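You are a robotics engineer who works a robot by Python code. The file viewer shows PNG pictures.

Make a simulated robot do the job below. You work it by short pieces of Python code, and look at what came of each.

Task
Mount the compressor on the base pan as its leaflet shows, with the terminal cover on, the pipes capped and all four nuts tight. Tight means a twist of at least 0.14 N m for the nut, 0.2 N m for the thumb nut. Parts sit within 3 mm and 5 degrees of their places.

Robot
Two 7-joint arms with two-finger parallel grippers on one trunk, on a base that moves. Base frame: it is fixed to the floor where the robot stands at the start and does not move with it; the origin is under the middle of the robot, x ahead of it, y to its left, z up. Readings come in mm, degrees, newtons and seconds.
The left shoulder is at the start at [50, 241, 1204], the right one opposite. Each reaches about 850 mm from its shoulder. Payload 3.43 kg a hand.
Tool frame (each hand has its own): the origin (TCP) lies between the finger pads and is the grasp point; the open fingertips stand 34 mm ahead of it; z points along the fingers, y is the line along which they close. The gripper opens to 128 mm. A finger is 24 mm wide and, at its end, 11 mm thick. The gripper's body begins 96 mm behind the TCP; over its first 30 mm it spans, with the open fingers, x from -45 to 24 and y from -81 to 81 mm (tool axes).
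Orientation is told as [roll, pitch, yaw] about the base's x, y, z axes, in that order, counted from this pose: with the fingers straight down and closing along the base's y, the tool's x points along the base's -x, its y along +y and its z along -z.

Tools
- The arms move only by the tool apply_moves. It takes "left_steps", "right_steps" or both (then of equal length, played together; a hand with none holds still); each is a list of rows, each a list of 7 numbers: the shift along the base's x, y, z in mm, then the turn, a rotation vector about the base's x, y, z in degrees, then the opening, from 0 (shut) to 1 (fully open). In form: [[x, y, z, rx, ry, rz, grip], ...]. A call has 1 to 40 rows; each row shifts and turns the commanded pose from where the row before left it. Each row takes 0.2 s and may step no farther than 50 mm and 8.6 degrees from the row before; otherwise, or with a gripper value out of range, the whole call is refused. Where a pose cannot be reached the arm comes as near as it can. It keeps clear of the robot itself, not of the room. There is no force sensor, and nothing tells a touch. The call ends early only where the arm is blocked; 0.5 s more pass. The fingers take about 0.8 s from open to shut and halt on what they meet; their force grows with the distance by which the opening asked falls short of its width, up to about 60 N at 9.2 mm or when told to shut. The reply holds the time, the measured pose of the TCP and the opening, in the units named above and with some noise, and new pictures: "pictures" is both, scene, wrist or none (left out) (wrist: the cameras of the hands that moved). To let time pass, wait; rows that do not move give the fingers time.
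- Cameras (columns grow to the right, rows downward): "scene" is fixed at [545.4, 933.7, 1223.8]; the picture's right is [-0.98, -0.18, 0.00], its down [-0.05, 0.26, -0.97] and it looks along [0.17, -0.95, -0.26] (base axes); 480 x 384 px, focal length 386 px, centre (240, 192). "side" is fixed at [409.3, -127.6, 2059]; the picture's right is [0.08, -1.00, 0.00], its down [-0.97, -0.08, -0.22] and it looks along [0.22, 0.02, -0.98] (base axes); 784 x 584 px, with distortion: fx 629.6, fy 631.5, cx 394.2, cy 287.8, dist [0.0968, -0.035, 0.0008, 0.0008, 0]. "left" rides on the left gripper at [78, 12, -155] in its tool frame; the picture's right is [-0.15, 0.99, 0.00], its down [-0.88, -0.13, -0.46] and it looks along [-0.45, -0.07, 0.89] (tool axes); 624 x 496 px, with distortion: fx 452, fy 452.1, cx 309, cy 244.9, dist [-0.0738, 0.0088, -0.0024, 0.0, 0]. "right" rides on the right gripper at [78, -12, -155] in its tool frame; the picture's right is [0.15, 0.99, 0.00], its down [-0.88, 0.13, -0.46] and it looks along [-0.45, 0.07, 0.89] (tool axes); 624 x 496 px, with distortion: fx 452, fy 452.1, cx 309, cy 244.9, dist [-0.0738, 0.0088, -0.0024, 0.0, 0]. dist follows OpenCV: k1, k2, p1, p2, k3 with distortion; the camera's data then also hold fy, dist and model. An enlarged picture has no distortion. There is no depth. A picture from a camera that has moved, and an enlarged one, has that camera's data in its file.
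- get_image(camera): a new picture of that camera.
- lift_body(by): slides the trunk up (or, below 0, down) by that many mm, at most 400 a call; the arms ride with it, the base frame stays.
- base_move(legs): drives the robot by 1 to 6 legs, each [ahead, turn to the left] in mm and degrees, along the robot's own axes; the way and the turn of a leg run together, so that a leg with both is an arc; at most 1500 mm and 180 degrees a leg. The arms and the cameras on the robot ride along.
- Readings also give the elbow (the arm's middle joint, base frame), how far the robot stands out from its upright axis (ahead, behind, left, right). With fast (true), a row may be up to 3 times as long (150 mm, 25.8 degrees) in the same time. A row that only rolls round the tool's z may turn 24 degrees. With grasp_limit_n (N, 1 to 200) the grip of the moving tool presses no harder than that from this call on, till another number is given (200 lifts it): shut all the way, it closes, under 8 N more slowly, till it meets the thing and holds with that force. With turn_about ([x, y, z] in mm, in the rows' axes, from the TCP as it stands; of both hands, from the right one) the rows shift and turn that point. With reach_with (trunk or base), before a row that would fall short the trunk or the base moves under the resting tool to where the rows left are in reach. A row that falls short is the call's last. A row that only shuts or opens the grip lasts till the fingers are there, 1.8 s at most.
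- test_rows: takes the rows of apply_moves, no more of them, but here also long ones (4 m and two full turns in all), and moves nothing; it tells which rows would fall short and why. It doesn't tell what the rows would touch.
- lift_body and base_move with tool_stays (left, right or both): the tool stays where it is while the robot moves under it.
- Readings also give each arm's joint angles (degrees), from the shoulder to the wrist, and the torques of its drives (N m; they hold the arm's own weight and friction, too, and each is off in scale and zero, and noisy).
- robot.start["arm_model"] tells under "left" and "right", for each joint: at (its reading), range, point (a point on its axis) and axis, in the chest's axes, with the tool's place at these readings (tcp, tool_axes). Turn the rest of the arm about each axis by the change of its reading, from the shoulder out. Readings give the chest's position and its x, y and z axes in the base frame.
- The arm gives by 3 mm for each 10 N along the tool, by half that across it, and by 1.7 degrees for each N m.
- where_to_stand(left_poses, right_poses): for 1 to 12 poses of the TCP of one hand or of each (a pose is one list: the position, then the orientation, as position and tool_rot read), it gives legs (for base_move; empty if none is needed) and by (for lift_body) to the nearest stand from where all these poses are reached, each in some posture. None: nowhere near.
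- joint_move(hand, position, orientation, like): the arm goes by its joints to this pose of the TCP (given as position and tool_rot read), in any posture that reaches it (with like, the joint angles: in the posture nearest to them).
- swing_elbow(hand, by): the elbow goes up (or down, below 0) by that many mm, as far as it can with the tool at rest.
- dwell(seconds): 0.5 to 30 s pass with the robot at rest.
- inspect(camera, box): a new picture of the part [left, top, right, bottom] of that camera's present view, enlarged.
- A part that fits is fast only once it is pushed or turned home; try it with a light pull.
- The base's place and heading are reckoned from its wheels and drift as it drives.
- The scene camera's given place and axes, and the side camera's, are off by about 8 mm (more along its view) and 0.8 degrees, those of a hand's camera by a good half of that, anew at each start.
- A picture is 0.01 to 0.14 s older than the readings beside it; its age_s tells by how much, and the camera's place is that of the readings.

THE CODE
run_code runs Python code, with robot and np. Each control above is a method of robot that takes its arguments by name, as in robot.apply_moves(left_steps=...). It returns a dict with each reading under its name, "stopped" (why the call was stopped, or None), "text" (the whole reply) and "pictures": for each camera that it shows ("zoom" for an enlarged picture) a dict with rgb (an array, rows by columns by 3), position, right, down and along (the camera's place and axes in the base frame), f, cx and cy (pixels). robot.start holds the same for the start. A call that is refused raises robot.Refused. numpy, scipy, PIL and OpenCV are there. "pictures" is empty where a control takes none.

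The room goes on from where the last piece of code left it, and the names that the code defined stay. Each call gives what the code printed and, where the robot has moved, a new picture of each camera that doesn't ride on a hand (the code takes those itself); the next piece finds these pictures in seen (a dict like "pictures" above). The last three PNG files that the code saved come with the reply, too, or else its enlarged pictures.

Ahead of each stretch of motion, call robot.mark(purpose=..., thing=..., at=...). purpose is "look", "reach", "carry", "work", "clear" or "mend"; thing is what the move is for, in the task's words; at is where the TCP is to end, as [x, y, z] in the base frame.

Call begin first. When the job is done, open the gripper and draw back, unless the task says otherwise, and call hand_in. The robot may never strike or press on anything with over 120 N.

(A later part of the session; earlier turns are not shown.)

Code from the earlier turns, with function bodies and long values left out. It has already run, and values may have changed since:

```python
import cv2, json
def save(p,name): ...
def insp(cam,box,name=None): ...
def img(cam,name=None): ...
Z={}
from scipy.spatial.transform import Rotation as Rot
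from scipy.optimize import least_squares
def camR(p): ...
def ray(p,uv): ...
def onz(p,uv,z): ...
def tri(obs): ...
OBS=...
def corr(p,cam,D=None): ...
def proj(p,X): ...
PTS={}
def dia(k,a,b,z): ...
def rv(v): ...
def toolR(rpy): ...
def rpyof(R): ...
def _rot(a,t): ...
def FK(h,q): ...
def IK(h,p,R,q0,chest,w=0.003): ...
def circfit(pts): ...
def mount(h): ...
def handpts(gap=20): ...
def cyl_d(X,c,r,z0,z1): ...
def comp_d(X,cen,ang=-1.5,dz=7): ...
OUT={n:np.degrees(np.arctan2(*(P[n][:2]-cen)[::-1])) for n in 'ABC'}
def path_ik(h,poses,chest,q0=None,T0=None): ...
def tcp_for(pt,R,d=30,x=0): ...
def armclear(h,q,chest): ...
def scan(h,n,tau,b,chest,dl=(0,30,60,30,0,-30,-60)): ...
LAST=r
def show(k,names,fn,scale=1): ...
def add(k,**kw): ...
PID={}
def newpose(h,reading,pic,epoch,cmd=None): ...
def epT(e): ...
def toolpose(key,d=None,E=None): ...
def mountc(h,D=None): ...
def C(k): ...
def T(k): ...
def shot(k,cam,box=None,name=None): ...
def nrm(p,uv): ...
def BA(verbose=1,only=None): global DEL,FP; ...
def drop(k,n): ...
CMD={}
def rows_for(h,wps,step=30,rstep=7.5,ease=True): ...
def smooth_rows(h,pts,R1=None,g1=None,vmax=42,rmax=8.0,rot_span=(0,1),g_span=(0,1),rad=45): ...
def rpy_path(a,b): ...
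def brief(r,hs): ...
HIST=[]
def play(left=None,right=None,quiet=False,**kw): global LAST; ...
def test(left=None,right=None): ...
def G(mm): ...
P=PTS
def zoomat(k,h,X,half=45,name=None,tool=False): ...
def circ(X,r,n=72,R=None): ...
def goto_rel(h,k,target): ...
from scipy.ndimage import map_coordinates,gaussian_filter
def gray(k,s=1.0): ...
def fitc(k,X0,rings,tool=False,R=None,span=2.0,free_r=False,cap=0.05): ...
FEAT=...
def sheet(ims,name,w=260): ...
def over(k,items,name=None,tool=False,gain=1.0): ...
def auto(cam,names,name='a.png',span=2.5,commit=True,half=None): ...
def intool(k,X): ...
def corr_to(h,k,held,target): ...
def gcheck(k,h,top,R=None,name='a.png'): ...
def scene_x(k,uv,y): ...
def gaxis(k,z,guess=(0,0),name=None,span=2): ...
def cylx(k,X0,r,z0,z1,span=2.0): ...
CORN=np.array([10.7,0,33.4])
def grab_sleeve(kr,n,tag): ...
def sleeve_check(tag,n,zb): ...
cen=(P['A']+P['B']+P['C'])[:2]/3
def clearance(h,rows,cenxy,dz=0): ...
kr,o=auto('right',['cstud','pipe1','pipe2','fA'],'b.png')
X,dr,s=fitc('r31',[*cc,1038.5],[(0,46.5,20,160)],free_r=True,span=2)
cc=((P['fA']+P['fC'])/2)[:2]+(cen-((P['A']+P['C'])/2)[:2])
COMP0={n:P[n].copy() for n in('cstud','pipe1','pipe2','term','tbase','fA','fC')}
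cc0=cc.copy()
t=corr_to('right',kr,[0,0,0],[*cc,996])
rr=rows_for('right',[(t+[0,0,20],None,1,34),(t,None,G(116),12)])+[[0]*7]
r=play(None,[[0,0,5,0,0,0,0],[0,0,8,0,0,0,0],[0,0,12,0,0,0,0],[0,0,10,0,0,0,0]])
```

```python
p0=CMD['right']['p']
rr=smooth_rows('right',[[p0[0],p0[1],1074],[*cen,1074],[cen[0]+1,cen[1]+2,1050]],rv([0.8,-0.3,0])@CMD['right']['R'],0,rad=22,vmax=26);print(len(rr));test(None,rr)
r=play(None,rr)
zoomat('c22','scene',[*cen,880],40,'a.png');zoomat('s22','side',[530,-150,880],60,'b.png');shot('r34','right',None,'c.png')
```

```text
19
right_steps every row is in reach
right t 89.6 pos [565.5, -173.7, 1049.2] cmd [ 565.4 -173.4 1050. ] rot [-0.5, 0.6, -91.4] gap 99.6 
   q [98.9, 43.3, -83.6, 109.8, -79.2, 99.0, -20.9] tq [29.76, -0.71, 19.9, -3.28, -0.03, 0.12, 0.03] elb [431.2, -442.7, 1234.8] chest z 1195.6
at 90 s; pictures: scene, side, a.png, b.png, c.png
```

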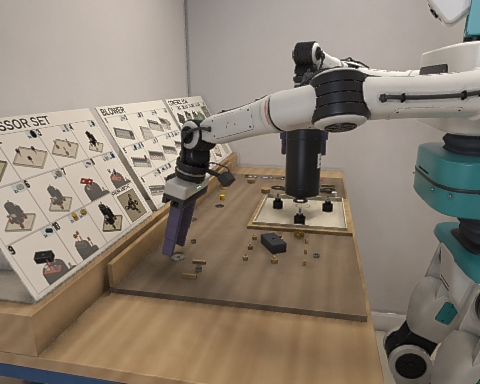

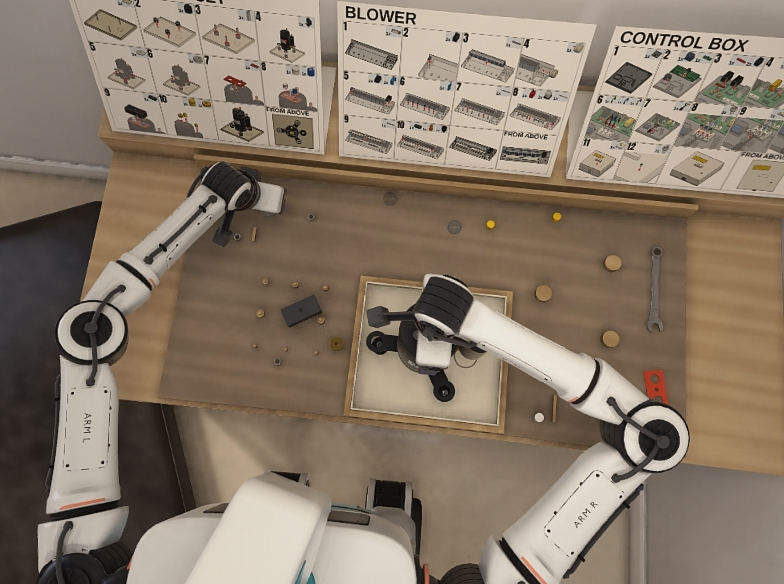

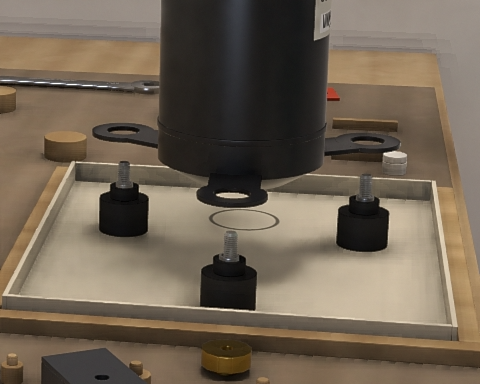

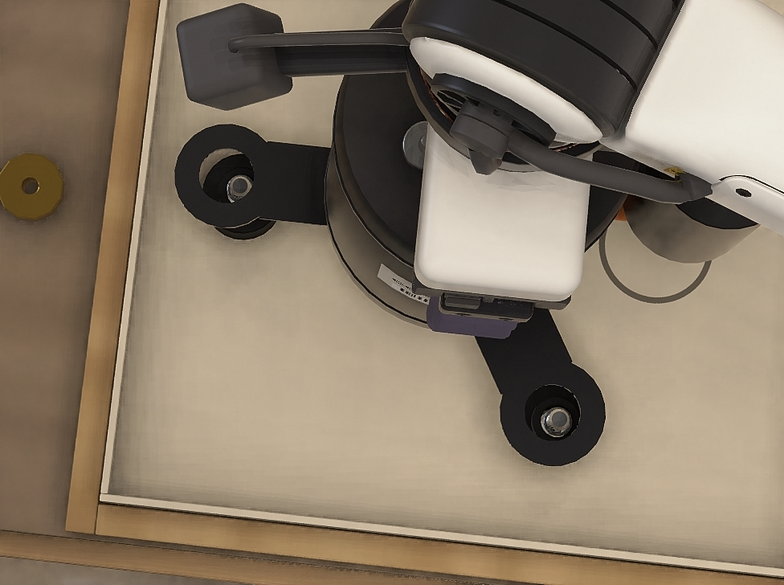

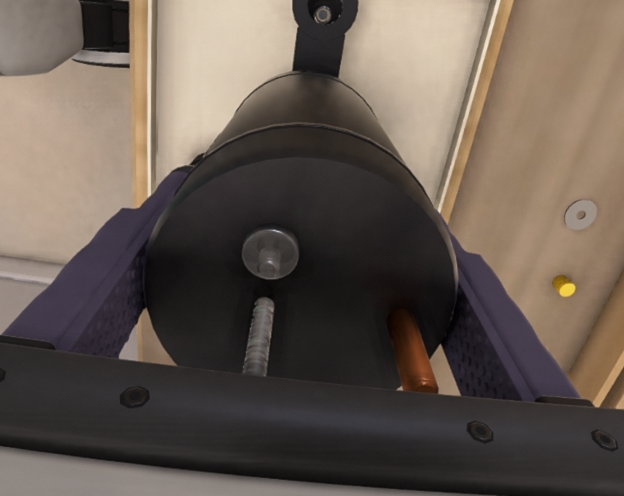

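```python
def feet(tag,z,names='ABC',span=6):
    out={};ims=[]
    zoomat(tag+'s','side',[530,-150,z],49);ks=tag+'s'
    for n in names:
        kc=tag+'c'+n;zoomat(kc,'scene',[*P[n][:2],z],32)
        X=np.array([*P[n][:2],z]);msg=''
        if n!='B':
            a0=OUT[n]
            X=fitc(ks,X,[(0,20,a0-140,a0+140),(0,10.4)],span=span,cap=0.04)
            Xs=fitc(ks,P[n],[(0,3),(-1,4)],span=1.5);msg=f'side: stud seen at {(Xs-P[n])[:2]}'
        # scene: search x and z
        Rxz=np.array([[1,0,0],[0,0,1],[0,1,0.]]).T;c=C(kc);g=gray(kc,0.7);gy,gx=np.gradient(g.mean(2));best=None
        for dx in np.arange(-span,span,0.25):
            for dz in np.arange(-6,6,0.25):
                s=0
                for dzz,rr_,a0,a1 in[(0,10.4,0,357),(0,20,OUT[n]-110,OUT[n]+110)]:
                    a=np.radians(np.linspace(a0,a1,60));u=proj(c,np.array([P[n][0]+dx,X[1],z+dz])+np.c_[rr_*np.cos(a),rr_*np.sin(a),0*a])
                    t=np.gradient(u,axis=0);nn=np.c_[t[:,1],-t[:,0]];nn/=np.linalg.norm(nn,axis=1)[:,None]
                    s+=np.tanh(abs(map_coordinates(gx,u.T[::-1],order=1)*nn[:,0]+map_coordinates(gy,u.T[::-1],order=1)*nn[:,1])/0.1).mean()
                if best is None or s>best[0]: best=(s,dx,dz)
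        Xc=np.array([P[n][0]+best[1],X[1],z+best[2]])
        if n!='B': X=onz(C(ks),proj(C(ks),X),Xc[2])
        print(n,'side offset',(X-P[n])[:2] if n!='B' else None,'scene dx',best[1],'z',round(Xc[2],1),msg);out[n]=(X,Xc)
        im=over(kc,[circ(Xc,10.4),circ(Xc,20)],gain=1.5);ims.append(im[110:270,160:320])
    im=over(ks,[circ(out[n][0],r_) for n in names if n!='B' for r_ in(10.4,20)],'a.png',gain=1.8)
    sheet(ims,'b.png',w=400);return out
F=feet('ft1',904)
shot('r35','right',[270,0,374,83]);over('r35',[],'c.png',gain=1.8)
```

```text
A side offset [0.4  5.08] scene dx 0.25 z 903.5 side: stud seen at [0.11 0.06]
B side offset None scene dx 0.75 z 902.8 
C side offset [0.21 4.29] scene dx 0.5 z 905.0 side: stud seen at [-0.16 -0.28]
at 90 s; pictures: a.png, b.png, c.png
```

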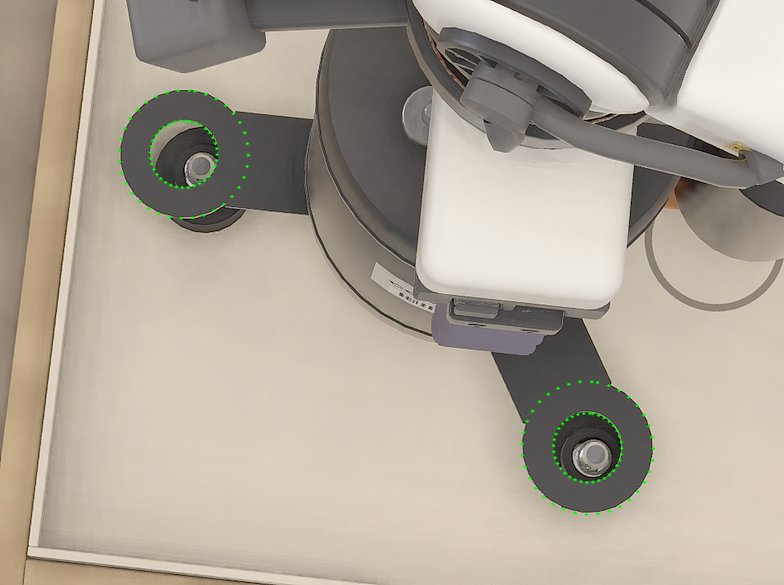

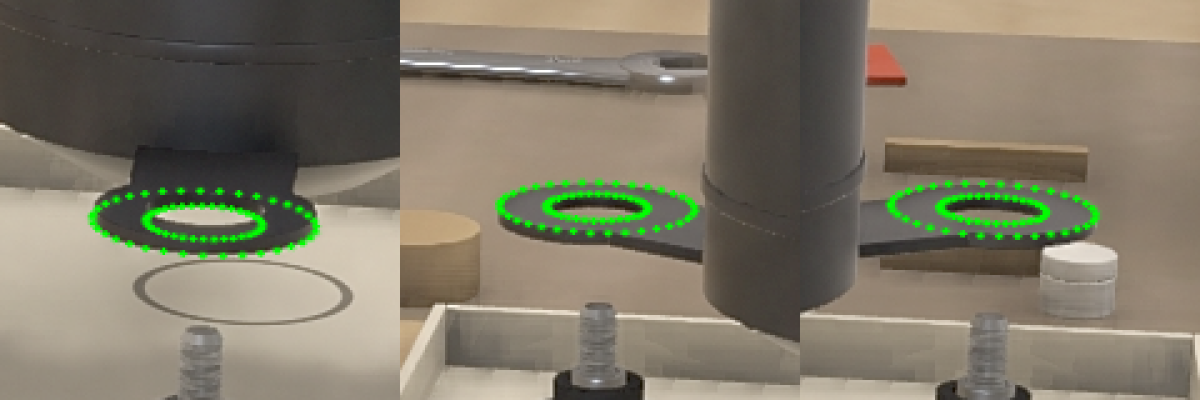

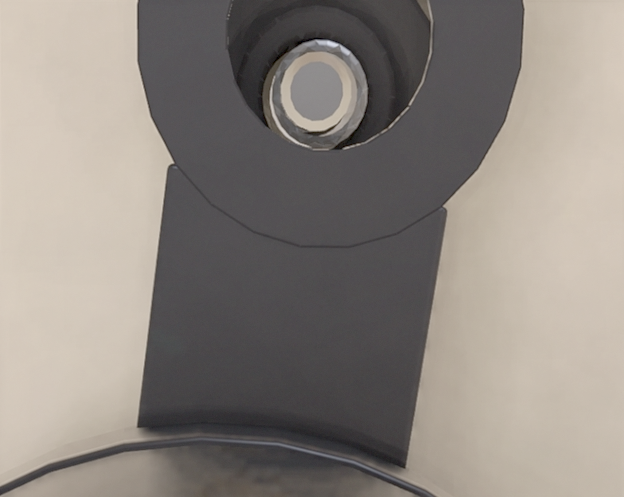

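```python
r=play(None,[[-0.8,-2.8,-4,0.175,-0.225,0,0],[-0.75,-2.8,-6,0.175,-0.225,0,0],[0,0,-7,0,0,0,0],[0,0,-7,0,0,0,0],[0,0,-6,0,0,0,0]])
F=feet('ft2',874,span=3)
shot('r36','right',[270,0,374,83]);over('r36',[],'c.png',gain=2)
```

```text
right t 91.3 pos [562.6, -178.3, 1019.8] cmd [ 563.8 -179.  1020. ] rot [0.1, 0.9, -91.5] gap 99.6 
   q [95.9, 45.5, -85.5, 112.5, -82.7, 95.6, -21.0] tq [29.58, -0.15, 20.3, -2.53, -0.04, 0.17, -0.02] elb [426.9, -448.4, 1221.2] chest z 1195.4
A side offset [-0.89  0.14] scene dx -1.25 z 874.0 side: stud seen at [ 0.08 -0.18]
B side offset None scene dx -1.0 z 874.5 
C side offset [-1.12 -0.24] scene dx -0.75 z 874.2 side: stud seen at [ 0.25 -0.23]
at 91 s; pictures: scene, side, a.png, b.png, c.png
```

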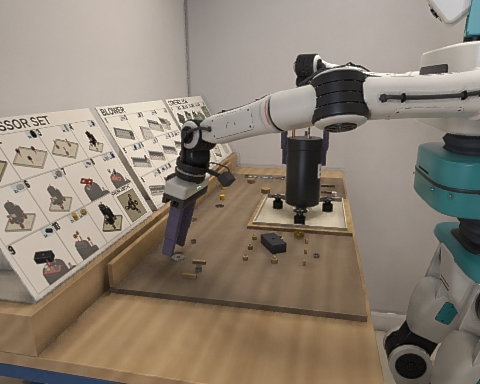

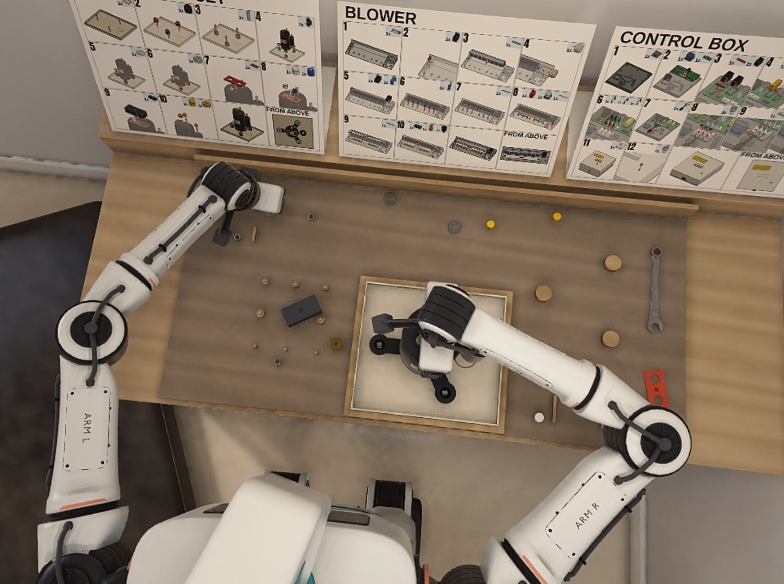

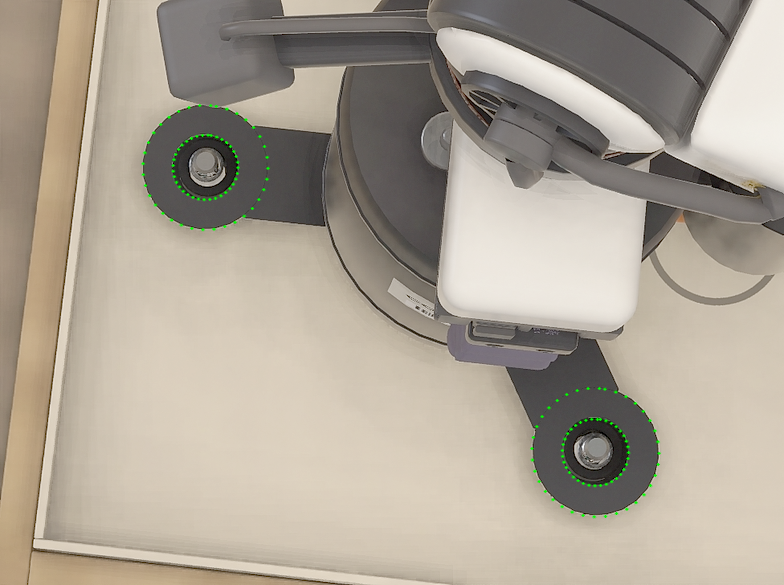

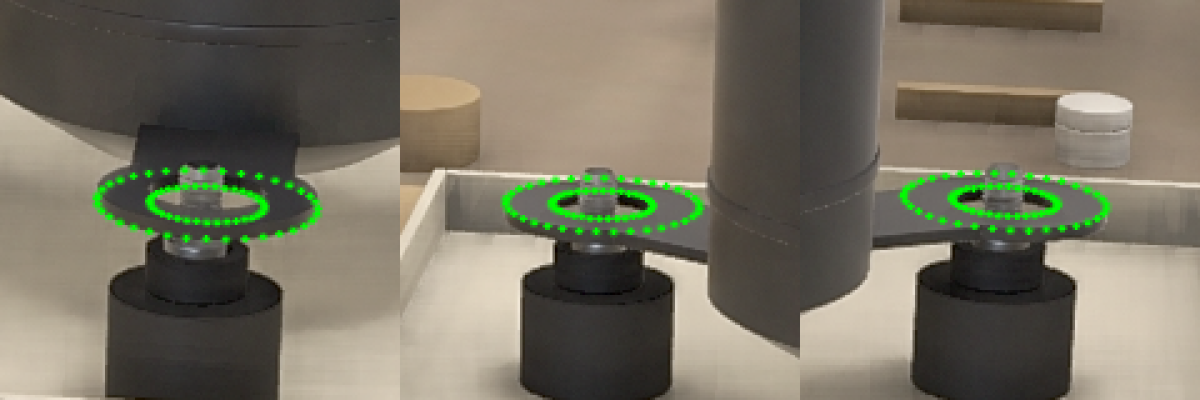

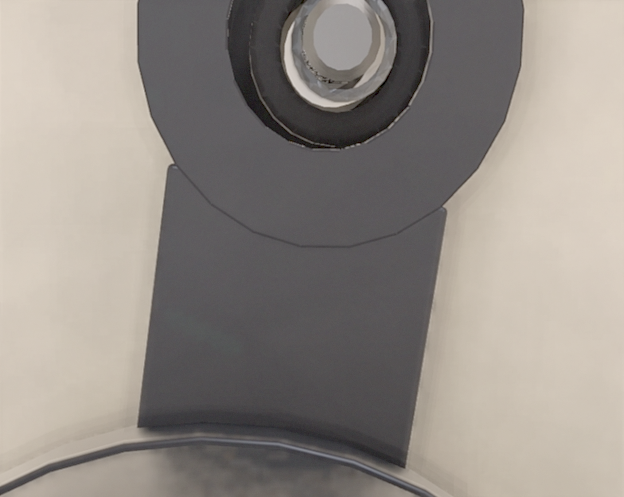

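```python
r=play(None,[[0.9,-0.25,-1,0,0,0,0],[0,0,-2,0,0,0,0],[0,0,-2,0,0,0,0],[0,0,-2,0,0,0,0],[0,0,-2,0,0,0,0]])
F=feet('ft3',865,span=2)
```

```text
right t 93.0 pos [563.6, -178.8, 1012.7] cmd [ 564.7 -179.3 1011. ] rot [0.4, 0.6, -91.5] gap 99.6 
   q [95.8, 45.2, -86.2, 112.5, -83.4, 95.0, -20.8] tq [28.02, -0.04, 19.02, -2.7, -0.44, -0.05, -0.05] elb [429.2, -447.1, 1219.5] chest z 1194.3
A side offset [ 0.04 -0.16] scene dx 0.0 z 870.0 side: stud seen at [0.06 0.23]
B side offset None scene dx 0.75 z 869.0 
C side offset [ 0.96 -0.49] scene dx 0.75 z 867.8 side: stud seen at [-0.07 -0.18]
at 93 s; pictures: scene, side, a.png, b.png
```

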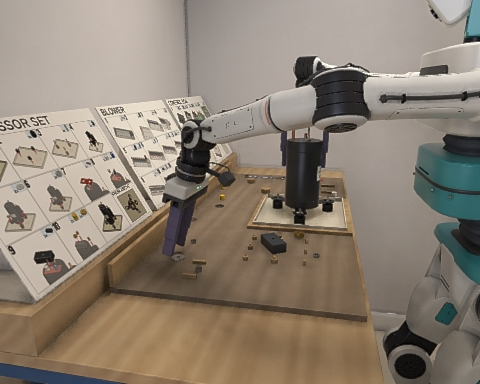

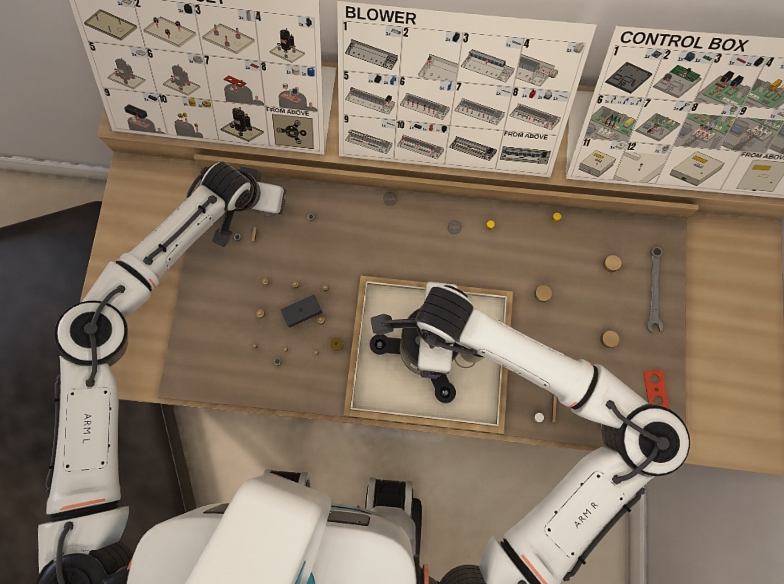

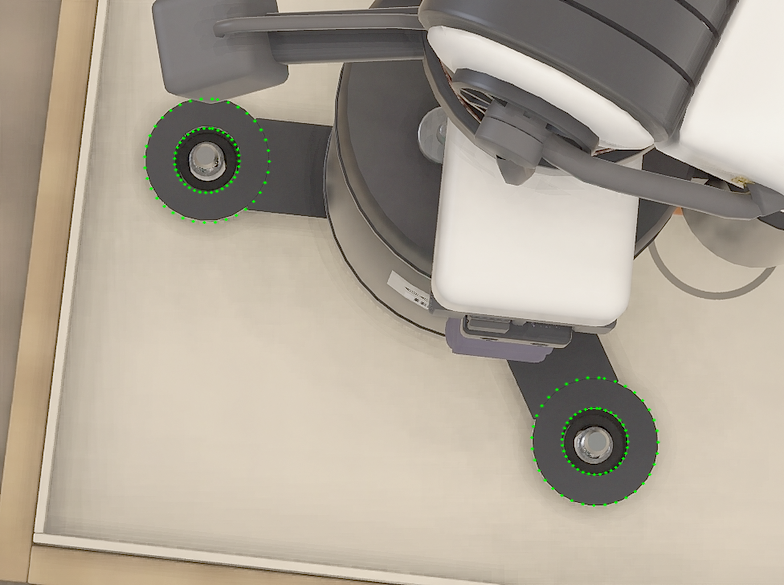

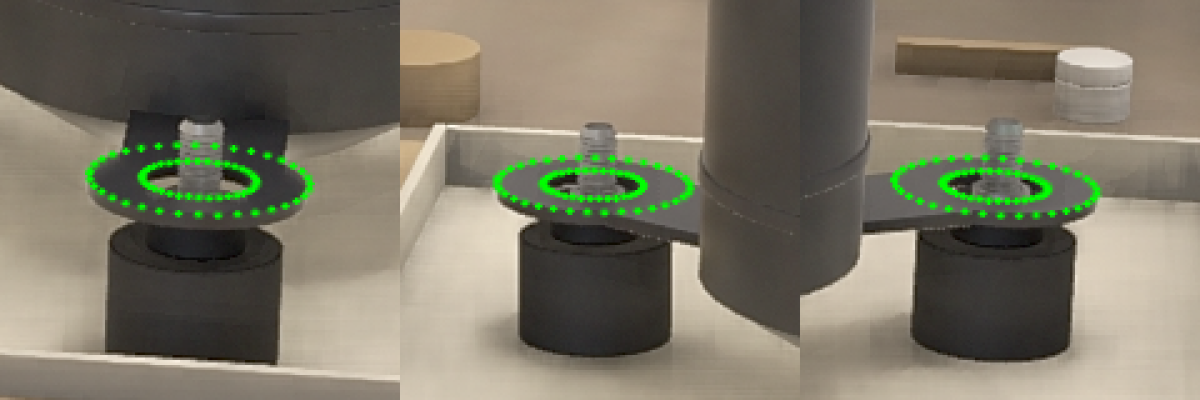

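```python
def crop(k,X,half,gain=1,s=4,items=()):
    u=proj(C(k),X).round().astype(int);im=over(k,list(items),gain=gain)
    im=im[max(0,u[1]-half):u[1]+half,max(0,u[0]-half):u[0]+half];return cv2.resize(im,None,fx=s,fy=s,interpolation=cv2.INTER_CUBIC)
shot('r37','right',[270,0,374,83]);over('r37',[],'c.png',gain=2.6)
sheet([crop('ft3s',P[n]-[0,0,12],50,2.6) for n in 'AC'],'a.png',w=500)
sheet([crop('ft3c'+n,P[n]-[0,0,18],50,2.0) for n in 'BAC'],'b.png',w=420)
for n in 'ABC': print(n,cylx('ft3c'+n,P[n],16,843,852),cylx('ft3c'+n,P[n],4,875,879))
```

```text
A (array([0.21, 0.  , 0.  ]), np.float64(15.831669230126854)) (array([-0.05, -0.  , -0.  ]), np.float64(3.8638437230951896))
B (array([-0.08, -0.01, -0.  ]), np.float64(15.881920389732478)) (array([-0.15, -0.01, -0.  ]), np.float64(3.6957929235700133))
C (array([-0.02,  0.  , -0.  ]), np.float64(15.821108428511323)) (array([-0.3 ,  0.02, -0.  ]), np.float64(3.4816623758822605))
at 93 s; pictures: c.png, a.png, b.png
```

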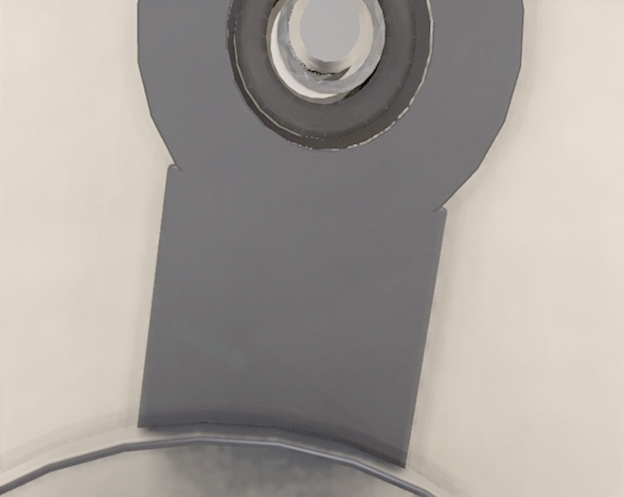

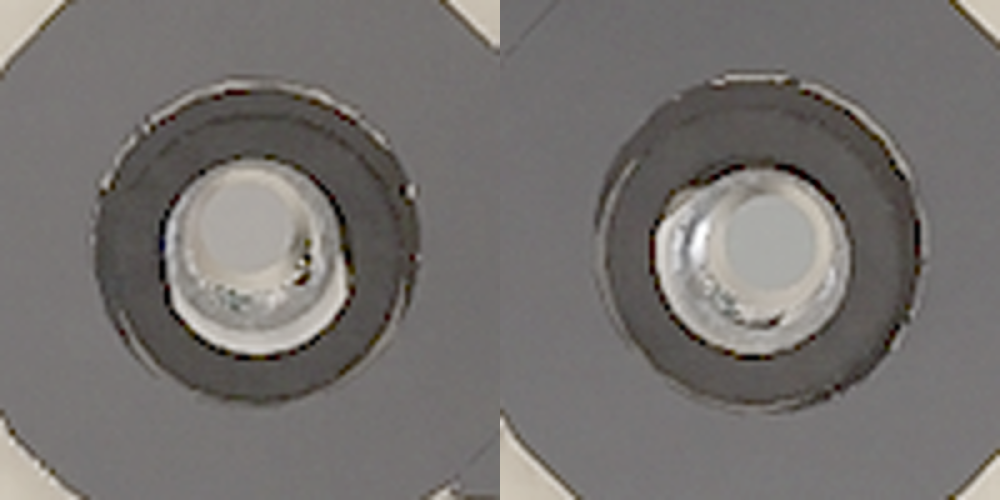

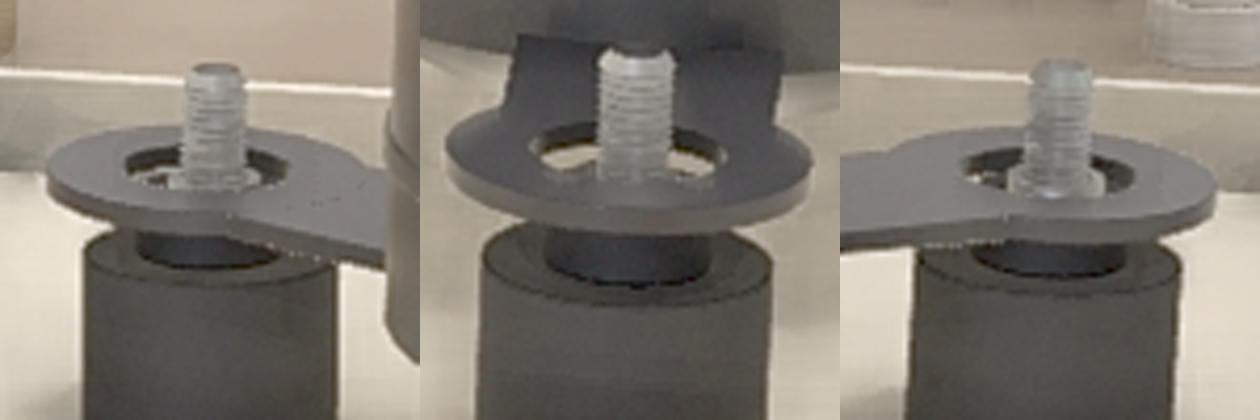

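```python
robot.mark(purpose='mend',thing='compressor: far foot rests on its grommet neck; re-centre and seat it',at=[*cen,1006])
r=play(None,[[0,0,3,0,0,0,0],[-0.6,0.75,0,-0.35,0,-0.3,0],[0,0,-2,0,0,0,0],[0,0,-2,0,0,0,0],[0,0,-1.5,0,0,0,0]])
F=feet('ft4',863,span=2)
sheet([crop('ft4c'+n,P[n]-[0,0,18],50,2.0) for n in 'BAC'],'c.png',w=420)
```

```text
right t 94.4 pos [563.7, -179.0, 1008.0] cmd [ 564.1 -178.5 1008.5] rot [0.0, 0.6, -91.9] gap 99.6 
   q [95.3, 45.2, -86.5, 112.7, -83.7, 94.7, -20.3] tq [29.1, -0.75, 20.25, -2.54, 0.08, 0.2, -0.06] elb [428.3, -447.1, 1216.6] chest z 1194.0
A side offset [-0.56  0.33] scene dx -0.75 z 865.0 side: stud seen at [ 0.22 -0.01]
B side offset None scene dx -0.75 z 863.2 
C side offset [-0.75  0.47] scene dx -0.75 z 863.2 side: stud seen at [-0.13 -0.21]
at 94 s; pictures: scene, side, a.png, b.png, c.png
```

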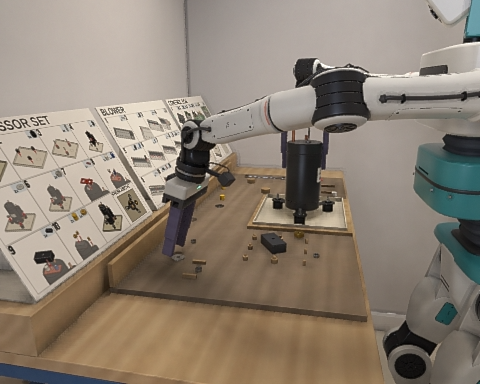

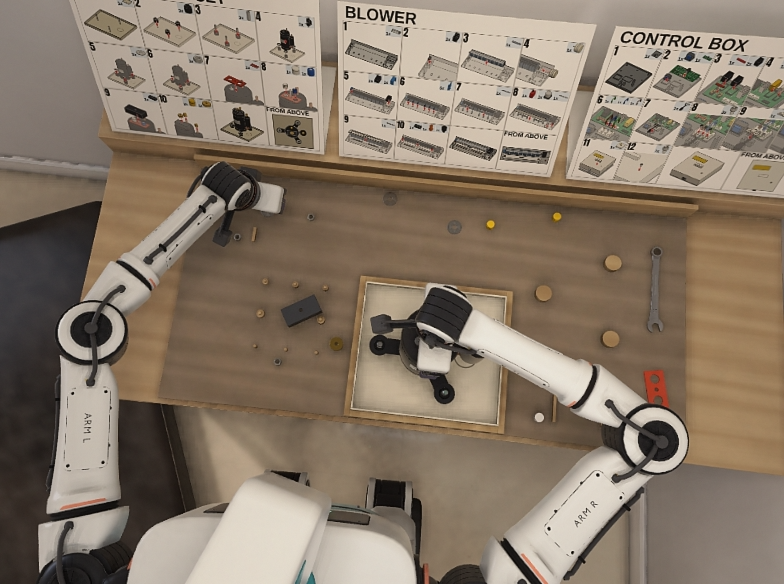

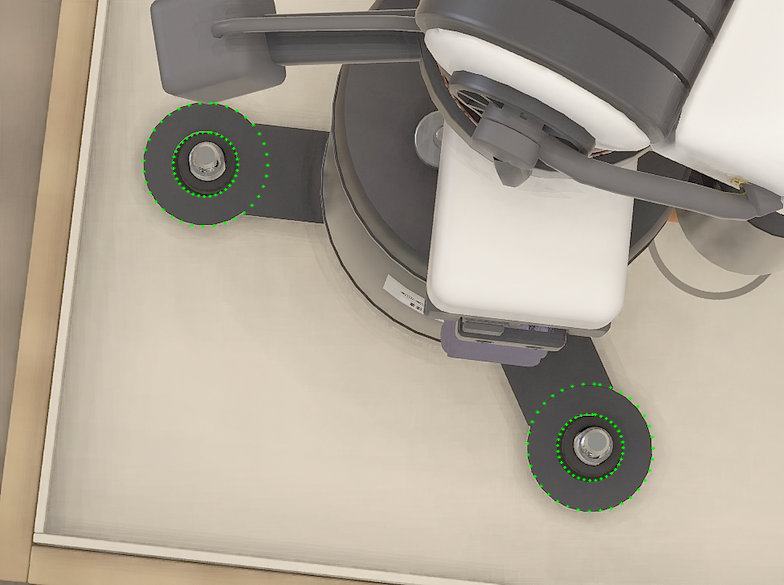

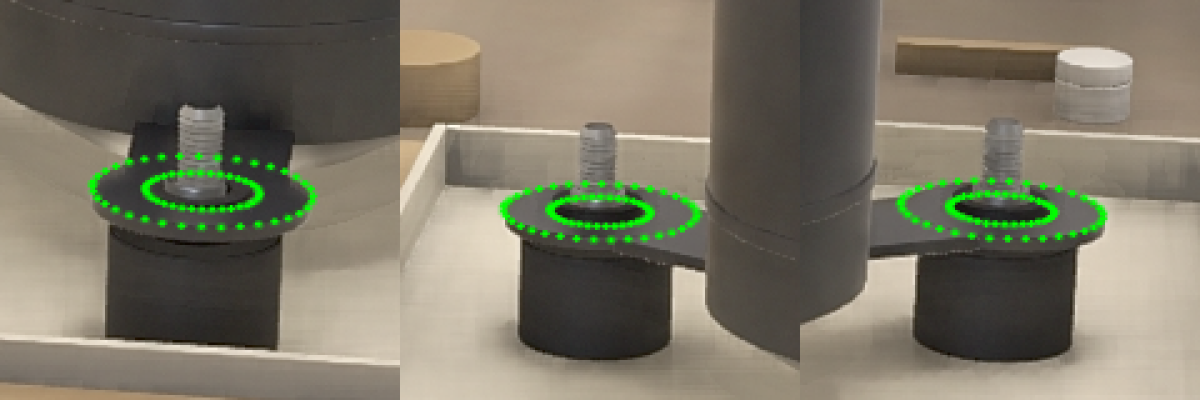

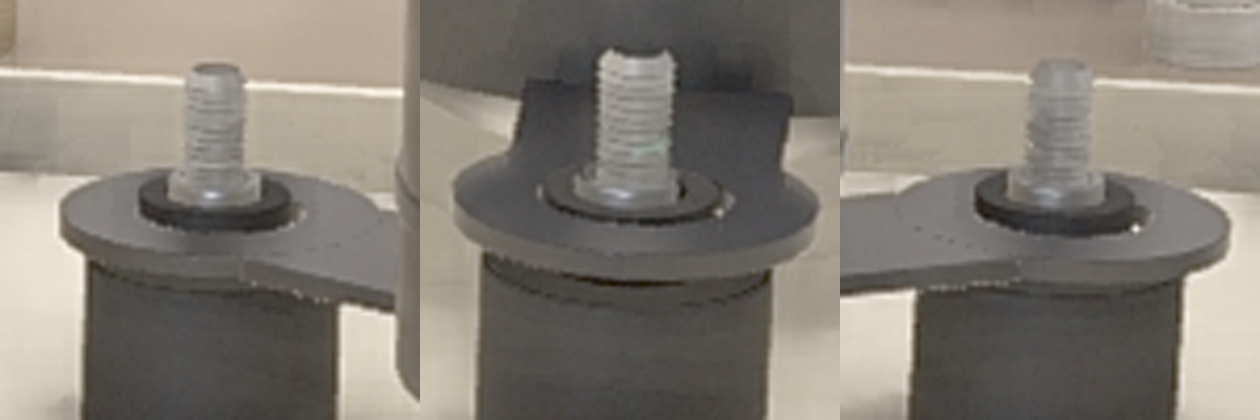

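```python
robot.mark(purpose='carry',thing='compressor down onto the grommets',at=[*cen,1004])
r=play(None,[[0.4,-0.4,-2,0,0,0,0],[0,0,-2,0,0,0,0],[0,0,-2,0,0,0,0],[0,0,-2,0,0,0,0]])
robot.mark(purpose='clear',thing='compressor',at=[*cen,1130])
r=play(None,[[0,0,0,0,0,0,G(124)]])
F=feet('ft5',861,span=2)
sheet([crop('ft5c'+n,P[n]-[0,0,18],50,2.0) for n in 'BAC'],'c.png',w=420)
```

```text
right t 95.4 pos [563.8, -177.2, 1005.3] cmd [ 564.5 -178.9 1000.5] rot [-0.2, 0.0, -91.9] gap 99.6 
   q [94.9, 44.8, -86.8, 112.3, -84.3, 94.8, -20.2] tq [25.6, 0.34, 17.12, -1.94, -0.09, 0.13, -0.15] elb [431.6, -445.7, 1216.9] chest z 1193.9
right t 97.2 pos [563.8, -180.0, 999.3] cmd [ 564.5 -178.9 1000.5] rot [0.9, 0.9, -92.0] gap 123.7 
   q [93.8, 46.0, -86.8, 113.0, -85.6, 93.3, -20.7] tq [12.22, -0.29, 6.35, -0.47, -0.06, -0.07, -0.01] elb [427.1, -449.2, 1209.5] chest z 1193.7
A side offset [ 0.41 -0.51] scene dx 1.0 z 860.2 side: stud seen at [0.18 0.  ]
B side offset None scene dx -0.25 z 861.0 
C side offset [-0.64  0.25] scene dx -0.75 z 860.8 side: stud seen at [-0.19 -0.2 ]
at 97 s; pictures: scene, side, a.png, b.png, c.png
```

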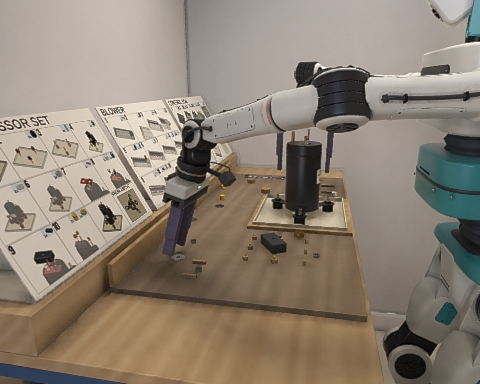

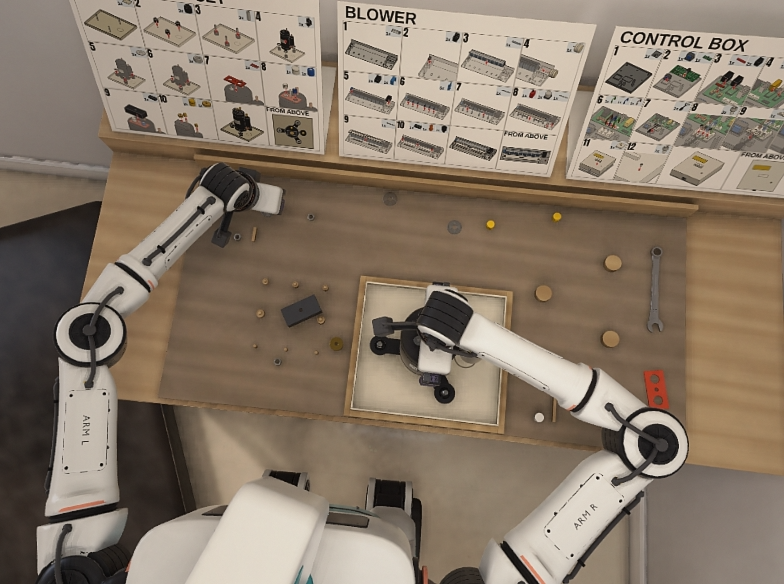

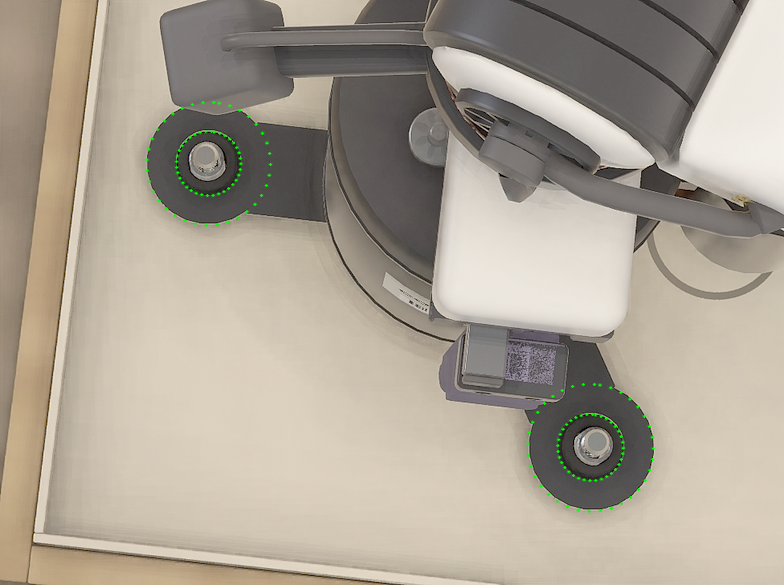

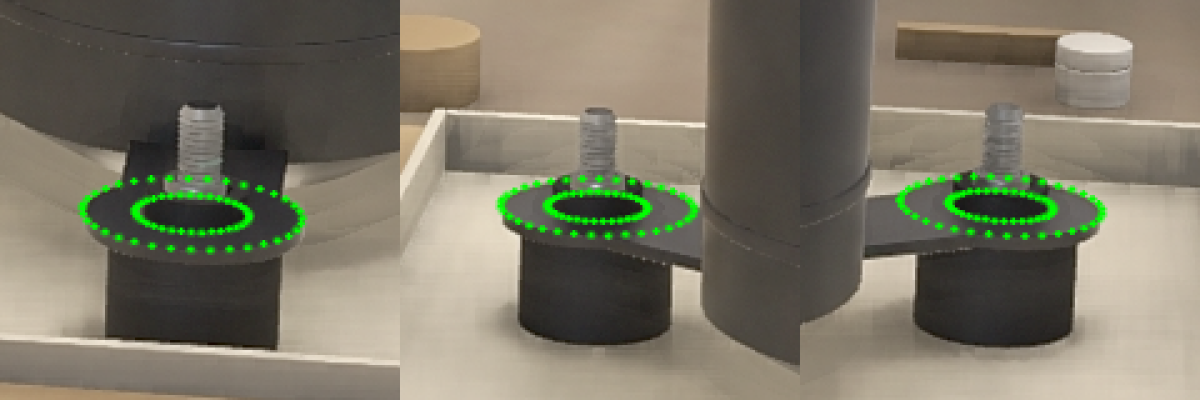

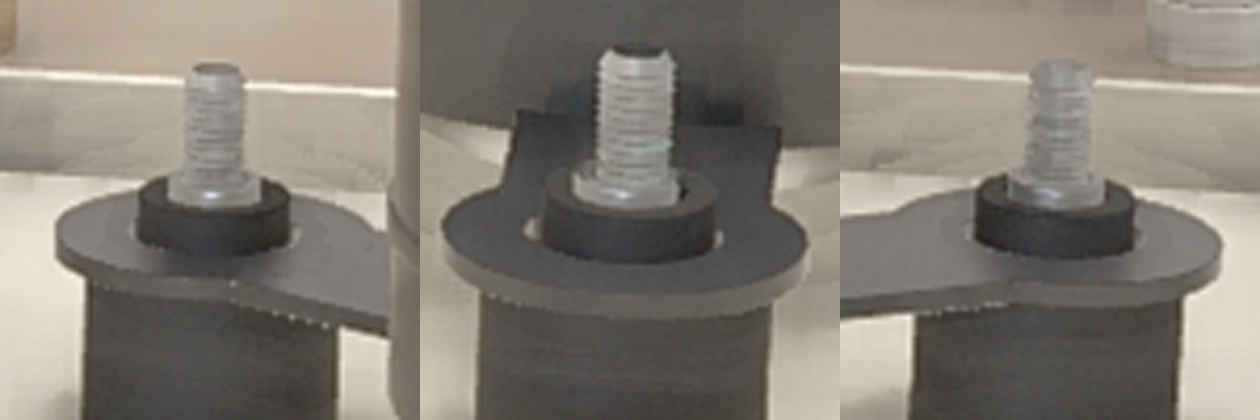

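```python
dC=np.array([*(cen-cc0),10.7])
for n in('cstud','pipe1','pipe2','term','tbase'): PTS[n+'2']=COMP0[n]+dC;FEAT[n+'2']={'cstud':[(0,2.1)],'pipe1':[(0,3.7)],'pipe2':[(0,3.7)],'term':[(0,2)],'tbase':[(0,7.5)]}[n]
print({n:PTS[n+'2'] for n in('cstud','pipe1','pipe2','term','tbase')})
TOPZ=1049.5
def comp_d(X,cenxy=None,dz=None):
    return np.min([cyl_d(X,cen,51,845,TOPZ),cyl_d(X,P['pipe22'][:2],24,860,1035),cyl_d(X,P['pipe22'][:2],5,1000,P['pipe22'][2]),cyl_d(X,P['pipe12'][:2],5,1000,P['pipe12'][2]),cyl_d(X,P['cstud2'][:2],4,1000,P['cstud2'][2])],0)
def swivel(h,q):
    pts=FK(h,q)[2];s,e,w=pts[1],pts[3],pts[5];a=(w-s)/np.linalg.norm(w-s);v=(e-s)-a*((e-s)@a)
    up=np.array([0,0,1.])-a*a[2];up/=np.linalg.norm(up);out=np.cross(a,up)*(1 if h=='right' else -1)
    return np.degrees(np.arctan2(v@up,v@out)),np.linalg.norm(v)
for h in('right','left'):
    H=[x for x in HIST if x[0]==h];last=None
    for x in H:
        if last is None or np.linalg.norm(x[2]-last[2])>60:
            s=''
            if last is not None:
                ch=x[4]-FK(h,x[6])[0];q=path_ik(h,[(x[4],toolR(x[5]))],np.array([148,0,ch[2]]),q0=last[6])[0][0];s=f'min-norm predicts {swivel(h,q)[0]:.0f}'
            print(h,x[1],x[2].round(),'swivel %.0f r %.0f'%swivel(h,x[6]),s);last=x
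```

```text
{'cstud': array([ 553.31, -175.21, 1087.89]), 'pipe1': array([ 596.42, -176.34, 1079.74]), 'pipe2': array([ 562.08, -255.29, 1057.58]), 'term': array([ 553.8 , -154.78, 1060.7 ]), 'tbase': array([ 553.93, -154.61, 1053.54])}
right 8.3 [ 762. -267.  920.] swivel -5 r 115 
right 19.1 [ 639. -221.  977.] swivel -6 r 212 min-norm predicts -5
right 21.6 [ 640. -221.  877.] swivel -3 r 206 min-norm predicts -3
right 25.5 [765. -68. 918.] swivel -6 r 120 min-norm predicts -6
right 31.0 [ 485. -217.  957.] swivel -4 r 277 min-norm predicts -3
right 33.3 [ 485. -218.  877.] swivel -1 r 273 min-norm predicts -1
right 36.5 [ 505. -290.  975.] swivel -3 r 263 min-norm predicts -3
right 51.7 [546.  35. 916.] swivel -5 r 208 min-norm predicts -7
right 58.7 [ 640. -222.  951.] swivel -4 r 210 min-norm predicts -3
right 66.7 [548.  95. 916.] swivel -6 r 184 min-norm predicts -7
right 72.1 [ 488. -217.  952.] swivel -4 r 269 min-norm predicts -2
right 80.4 [ 695. -489. 1118.] swivel -10 r 101 min-norm predicts -15
right 83.0 [ 696. -490.  996.] swivel -3 r 125 min-norm predicts -3
right 89.6 [ 565. -173. 1050.] swivel -2 r 238 min-norm predicts -2
left 8.3 [569. 220. 920.] swivel 17 r 242 
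left 13.6 [567. -88. 977.] swivel 19 r 180 min-norm predicts 19
left 15.9 [568. -88. 877.] swivel 19 r 174 min-norm predicts 20
left 19.1 [549. 155. 916.] swivel 19 r 246 min-norm predicts 21
left 36.5 [568. -88. 957.] swivel 21 r 180 min-norm predicts 19
left 51.7 [831. 166. 887.] swivel 20 r 100 min-norm predicts 19
at 97 s; pictures: none, as the robot has not moved
```

```python
CH=np.array([148.3,0,1200.])
def armclear(h,q,chest=None):
    pts=FK(h,q)[2]+(CH if chest is None else chest);s,e,w=pts[1],pts[3],pts[5];t=np.linspace(0,1,16)[:,None]
    return min(comp_d(s+(e-s)*t).min()-46,comp_d(e+(w-e)*t).min()-40,comp_d(e[None]).min()-58,comp_d(w[None]).min()-48)
def set_swivel(h,q,target):
    p,R,_=FK(h,q)
    def f(x):
        a,B,_=FK(h,x);return np.concatenate([a-p,Rot.from_matrix(B@R.T).as_rotvec()*300,[swivel(h,x)[0]-target],0.001*(x-q)])
    return least_squares(f,q).x
CORNP=np.array([-10.7,0,33.4])
def lowpose(pt,tau,psi,off=2):
    R=toolR([0,tau,psi]);c=(CORNP+[off,0,0]) if tau>0 else (CORN-[off,0,0]);return np.array(pt,float)-R@c,R
qR=np.array(LAST['right_joint angles'])
def rep(h,names,poses,q0,chest=None):
    o=path_ik(h,poses,CH if chest is None else chest,q0=q0)
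    for n,(p,R),(q,e) in zip(names,poses,o):
        if n: print('  %-8s err %4.0f arm %4.0f hand %4.0f sw %3.0f'%(n,e,armclear(h,q,chest),comp_d(p+handpts(30)@R.T).min(),swivel(h,q)[0]),q.round())
    return o[-1][0]
up=(np.array([*cen,1135.]),toolR([0,0,-92]))
for sw in(0,30,50,70):
    print('swivel',sw)
    q=path_ik('right',[up],CH,q0=qR)[0][0];q=set_swivel('right',q,sw)
    seq=[('up',up),('',(np.array([720,-160,1100.]),toolR([0,10,-140]))),('w2 hov',lowpose([*P['w2'][:2],860],26,-167)),('w2',lowpose([*P['w2'][:2],831],26,-167)),('',lowpose([790,-170,910],26,-120)),('',lowpose([720,-220,910],26,-70)),('B',lowpose([*P['B'][:2],869],26,-31)),('B+55',lowpose([*P['B'][:2],872],26,24)),('B-35',lowpose([*P['B'][:2],872],26,-66)),
         ('',lowpose([720,-220,910],20,-70)),('',lowpose([790,-220,910],16,-120)),('w3',lowpose([*P['w3'][:2],831],16,-178)),('',lowpose([680,-380,930],16,-160)),('',lowpose([500,-330,930],16,-150)),('C',lowpose([*P['C'][:2],869],16,-145)),('C-50',lowpose([*P['C'][:2],872],16,-201)),('C+15',lowpose([*P['C'][:2],872],16,-136))]
    rep('right',[s[0] for s in seq],[s[1] for s in seq],q)
```

```text
swivel 0
  up       err    0 arm  230 hand   13 sw   0 [111.  41. -84. 103. -70. 105. -22.]
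  w2 hov   err    0 arm   20 hand  127 sw   5 [ 83.   4. -97.  36. -98.  55.  23.]
  w2       err    0 arm   -2 hand  114 sw   5 [ 80.   2. -97.  32. -98.  53.  21.]
  B        err    0 arm   73 hand   19 sw  -3 [  79.   34.  -86.   62.  -75.   97. -121.]
  B+55     err    0 arm   52 hand    5 sw   2 [  83.   22.  -94.   59.  -86.  107. -167.]
  B-35     err    0 arm   89 hand    8 sw  -2 [ 77.  48. -85.  78. -72.  82. -87.]
  w3       err    0 arm   46 hand  110 sw   6 [ 82.  22. -97.  49. -97.  63.  28.]
  C        err    0 arm   83 hand   17 sw   4 [  83.   71. -100.  140. -115.   68.   38.]
  C-50     err    0 arm   74 hand    4 sw  -5 [  72.   57.  -88.  141. -122.   94.  105.]
  C+15     err    0 arm   84 hand   11 sw  -1 [  67.   72.  -81.  139. -111.   72.   24.]
swivel 30
  up       err    0 arm  235 hand   13 sw  30 [ 139.   36. -122.  103.  -52.   84.  -34.]
  w2 hov   err    0 arm   44 hand  127 sw  46 [  94.   -1. -136.   36.  -57.   43.   19.]
  w2       err    0 arm   21 hand  114 sw  45 [  89.   -2. -136.   32.  -57.   42.   18.]
  B        err    0 arm   89 hand   19 sw  19 [  92.   33. -112.   62.  -56.   87. -126.]
  B+55     err    0 arm   62 hand    5 sw  23 [  93.   20. -115.   59.  -69.   97. -169.]
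  B-35     err    0 arm   94 hand    8 sw  19 [  96.   45. -115.   78.  -53.   70.  -93.]
  w3       err    0 arm   74 hand  110 sw  46 [  97.   14. -139.   49.  -57.   47.   24.]
  C        err    0 arm   83 hand   17 sw  20 [ 117.   63. -138.  140. -113.   54.   45.]
  C-50     err    0 arm   74 hand    4 sw  16 [ 104.   52. -122.  141. -117.   76.  114.]
  C+15     err    0 arm   84 hand   11 sw  13 [ 106.   69. -124.  139. -109.   59.   29.]
swivel 50
  up       err    0 arm  235 hand   13 sw  50 [ 153.   26. -142.  103.  -38.   72.  -45.]
  w2 hov   err    0 arm   48 hand  127 sw  54 [  95.   -3. -144.   36.  -47.   41.   17.]
  w2       err    0 arm   24 hand  114 sw  53 [  91.   -4. -144.   32.  -48.   40.   15.]
  B        err    0 arm   92 hand   19 sw  24 [  95.   32. -118.   62.  -52.   85. -127.]
  B+55     err    0 arm   62 hand    5 sw  24 [  94.   19. -116.   59.  -68.   96. -169.]
  B-35     err    0 arm   94 hand    8 sw  21 [  97.   45. -117.   78.  -52.   69.  -94.]
  w3       err    0 arm   74 hand  110 sw  49 [  98.   14. -141.   49.  -55.   46.   23.]
  C        err    0 arm   83 hand   17 sw  20 [ 117.   63. -138.  140. -113.   54.   45.]
  C-50     err    0 arm   74 hand    4 sw  16 [ 104.   52. -122.  141. -117.   76.  114.]
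  C+15     err    0 arm   84 hand   11 sw  13 [ 106.   69. -124.  139. -109.   59.   29.]
swivel 70
  up       err    0 arm  235 hand   13 sw  53 [ 154.   24. -144.  103.  -35.   71.  -47.]
  w2 hov   err    0 arm   48 hand  127 sw  54 [  95.   -3. -144.   36.  -47.   41.   17.]
  w2       err    0 arm   24 hand  114 sw  53 [  91.   -4. -144.   32.  -48.   40.   15.]
  B        err    0 arm   92 hand   19 sw  24 [  95.   32. -118.   62.  -52.   85. -127.]
  B+55     err    0 arm   62 hand    5 sw  24 [  94.   19. -116.   59.  -68.   96. -169.]
  B-35     err    0 arm   94 hand    8 sw  21 [  97.   45. -117.   78.  -52.   69.  -94.]
  w3       err    0 arm   74 hand  110 sw  49 [  98.   14. -141.   49.  -55.   46.   23.]
  C        err    0 arm   83 hand   17 sw  20 [ 117.   63. -138.  140. -113.   54.   45.]
  C-50     err    0 arm   74 hand    4 sw  16 [ 104.   52. -122.  141. -117.   76.  114.]
  C+15     err    0 arm   84 hand   11 sw  13 [ 106.   69. -124.  139. -109.   59.   29.]
at 97 s; pictures: none, as the robot has not moved
```

```python
MAT=P['w1'][2]-2;print('mat',MAT,P['w1'],P['w2'],P['w3'],P['nut3'])
zoomat('s23','side',P['w2'],49,'a.png');zoomat('c23','scene',P['w2'],32,'b.png')
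k=OBS['w2'][-1][0];print([o[0] for o in OBS['w2']])
kk=[o[0] for o in OBS['w2'] if o[0].startswith('f')][-1];save(Z[kk.split('_')[0]],'c.png')
for uv in[(0,35),(392,74),(784,113)]: print(onz(C('s8'),uv,MAT))
for uv in[(0,290),(230,322),(330,336),(620,374)]: print(onz(C(kk.split('_')[0]),uv,MAT))
```

```text
mat 830.96227727557 [830.12 166.24 832.96] [875.02 -81.95 832.99] [ 824.46 -218.89  832.97] [821.24  76.55 837.08]
['s8', 'c2', 'l6', 'r8_f', 'f5_w2']
[898.49 -27.25 830.96]
[ 894.89 -174.06  830.96]
[ 891.31 -320.19  830.96]
[ 893.39 -269.91  830.96]
[ 896.21 -104.71  830.96]
[898.84 -31.74 830.96]
[909.5  208.08 830.96]
at 97 s; pictures: a.png, b.png, c.png
```

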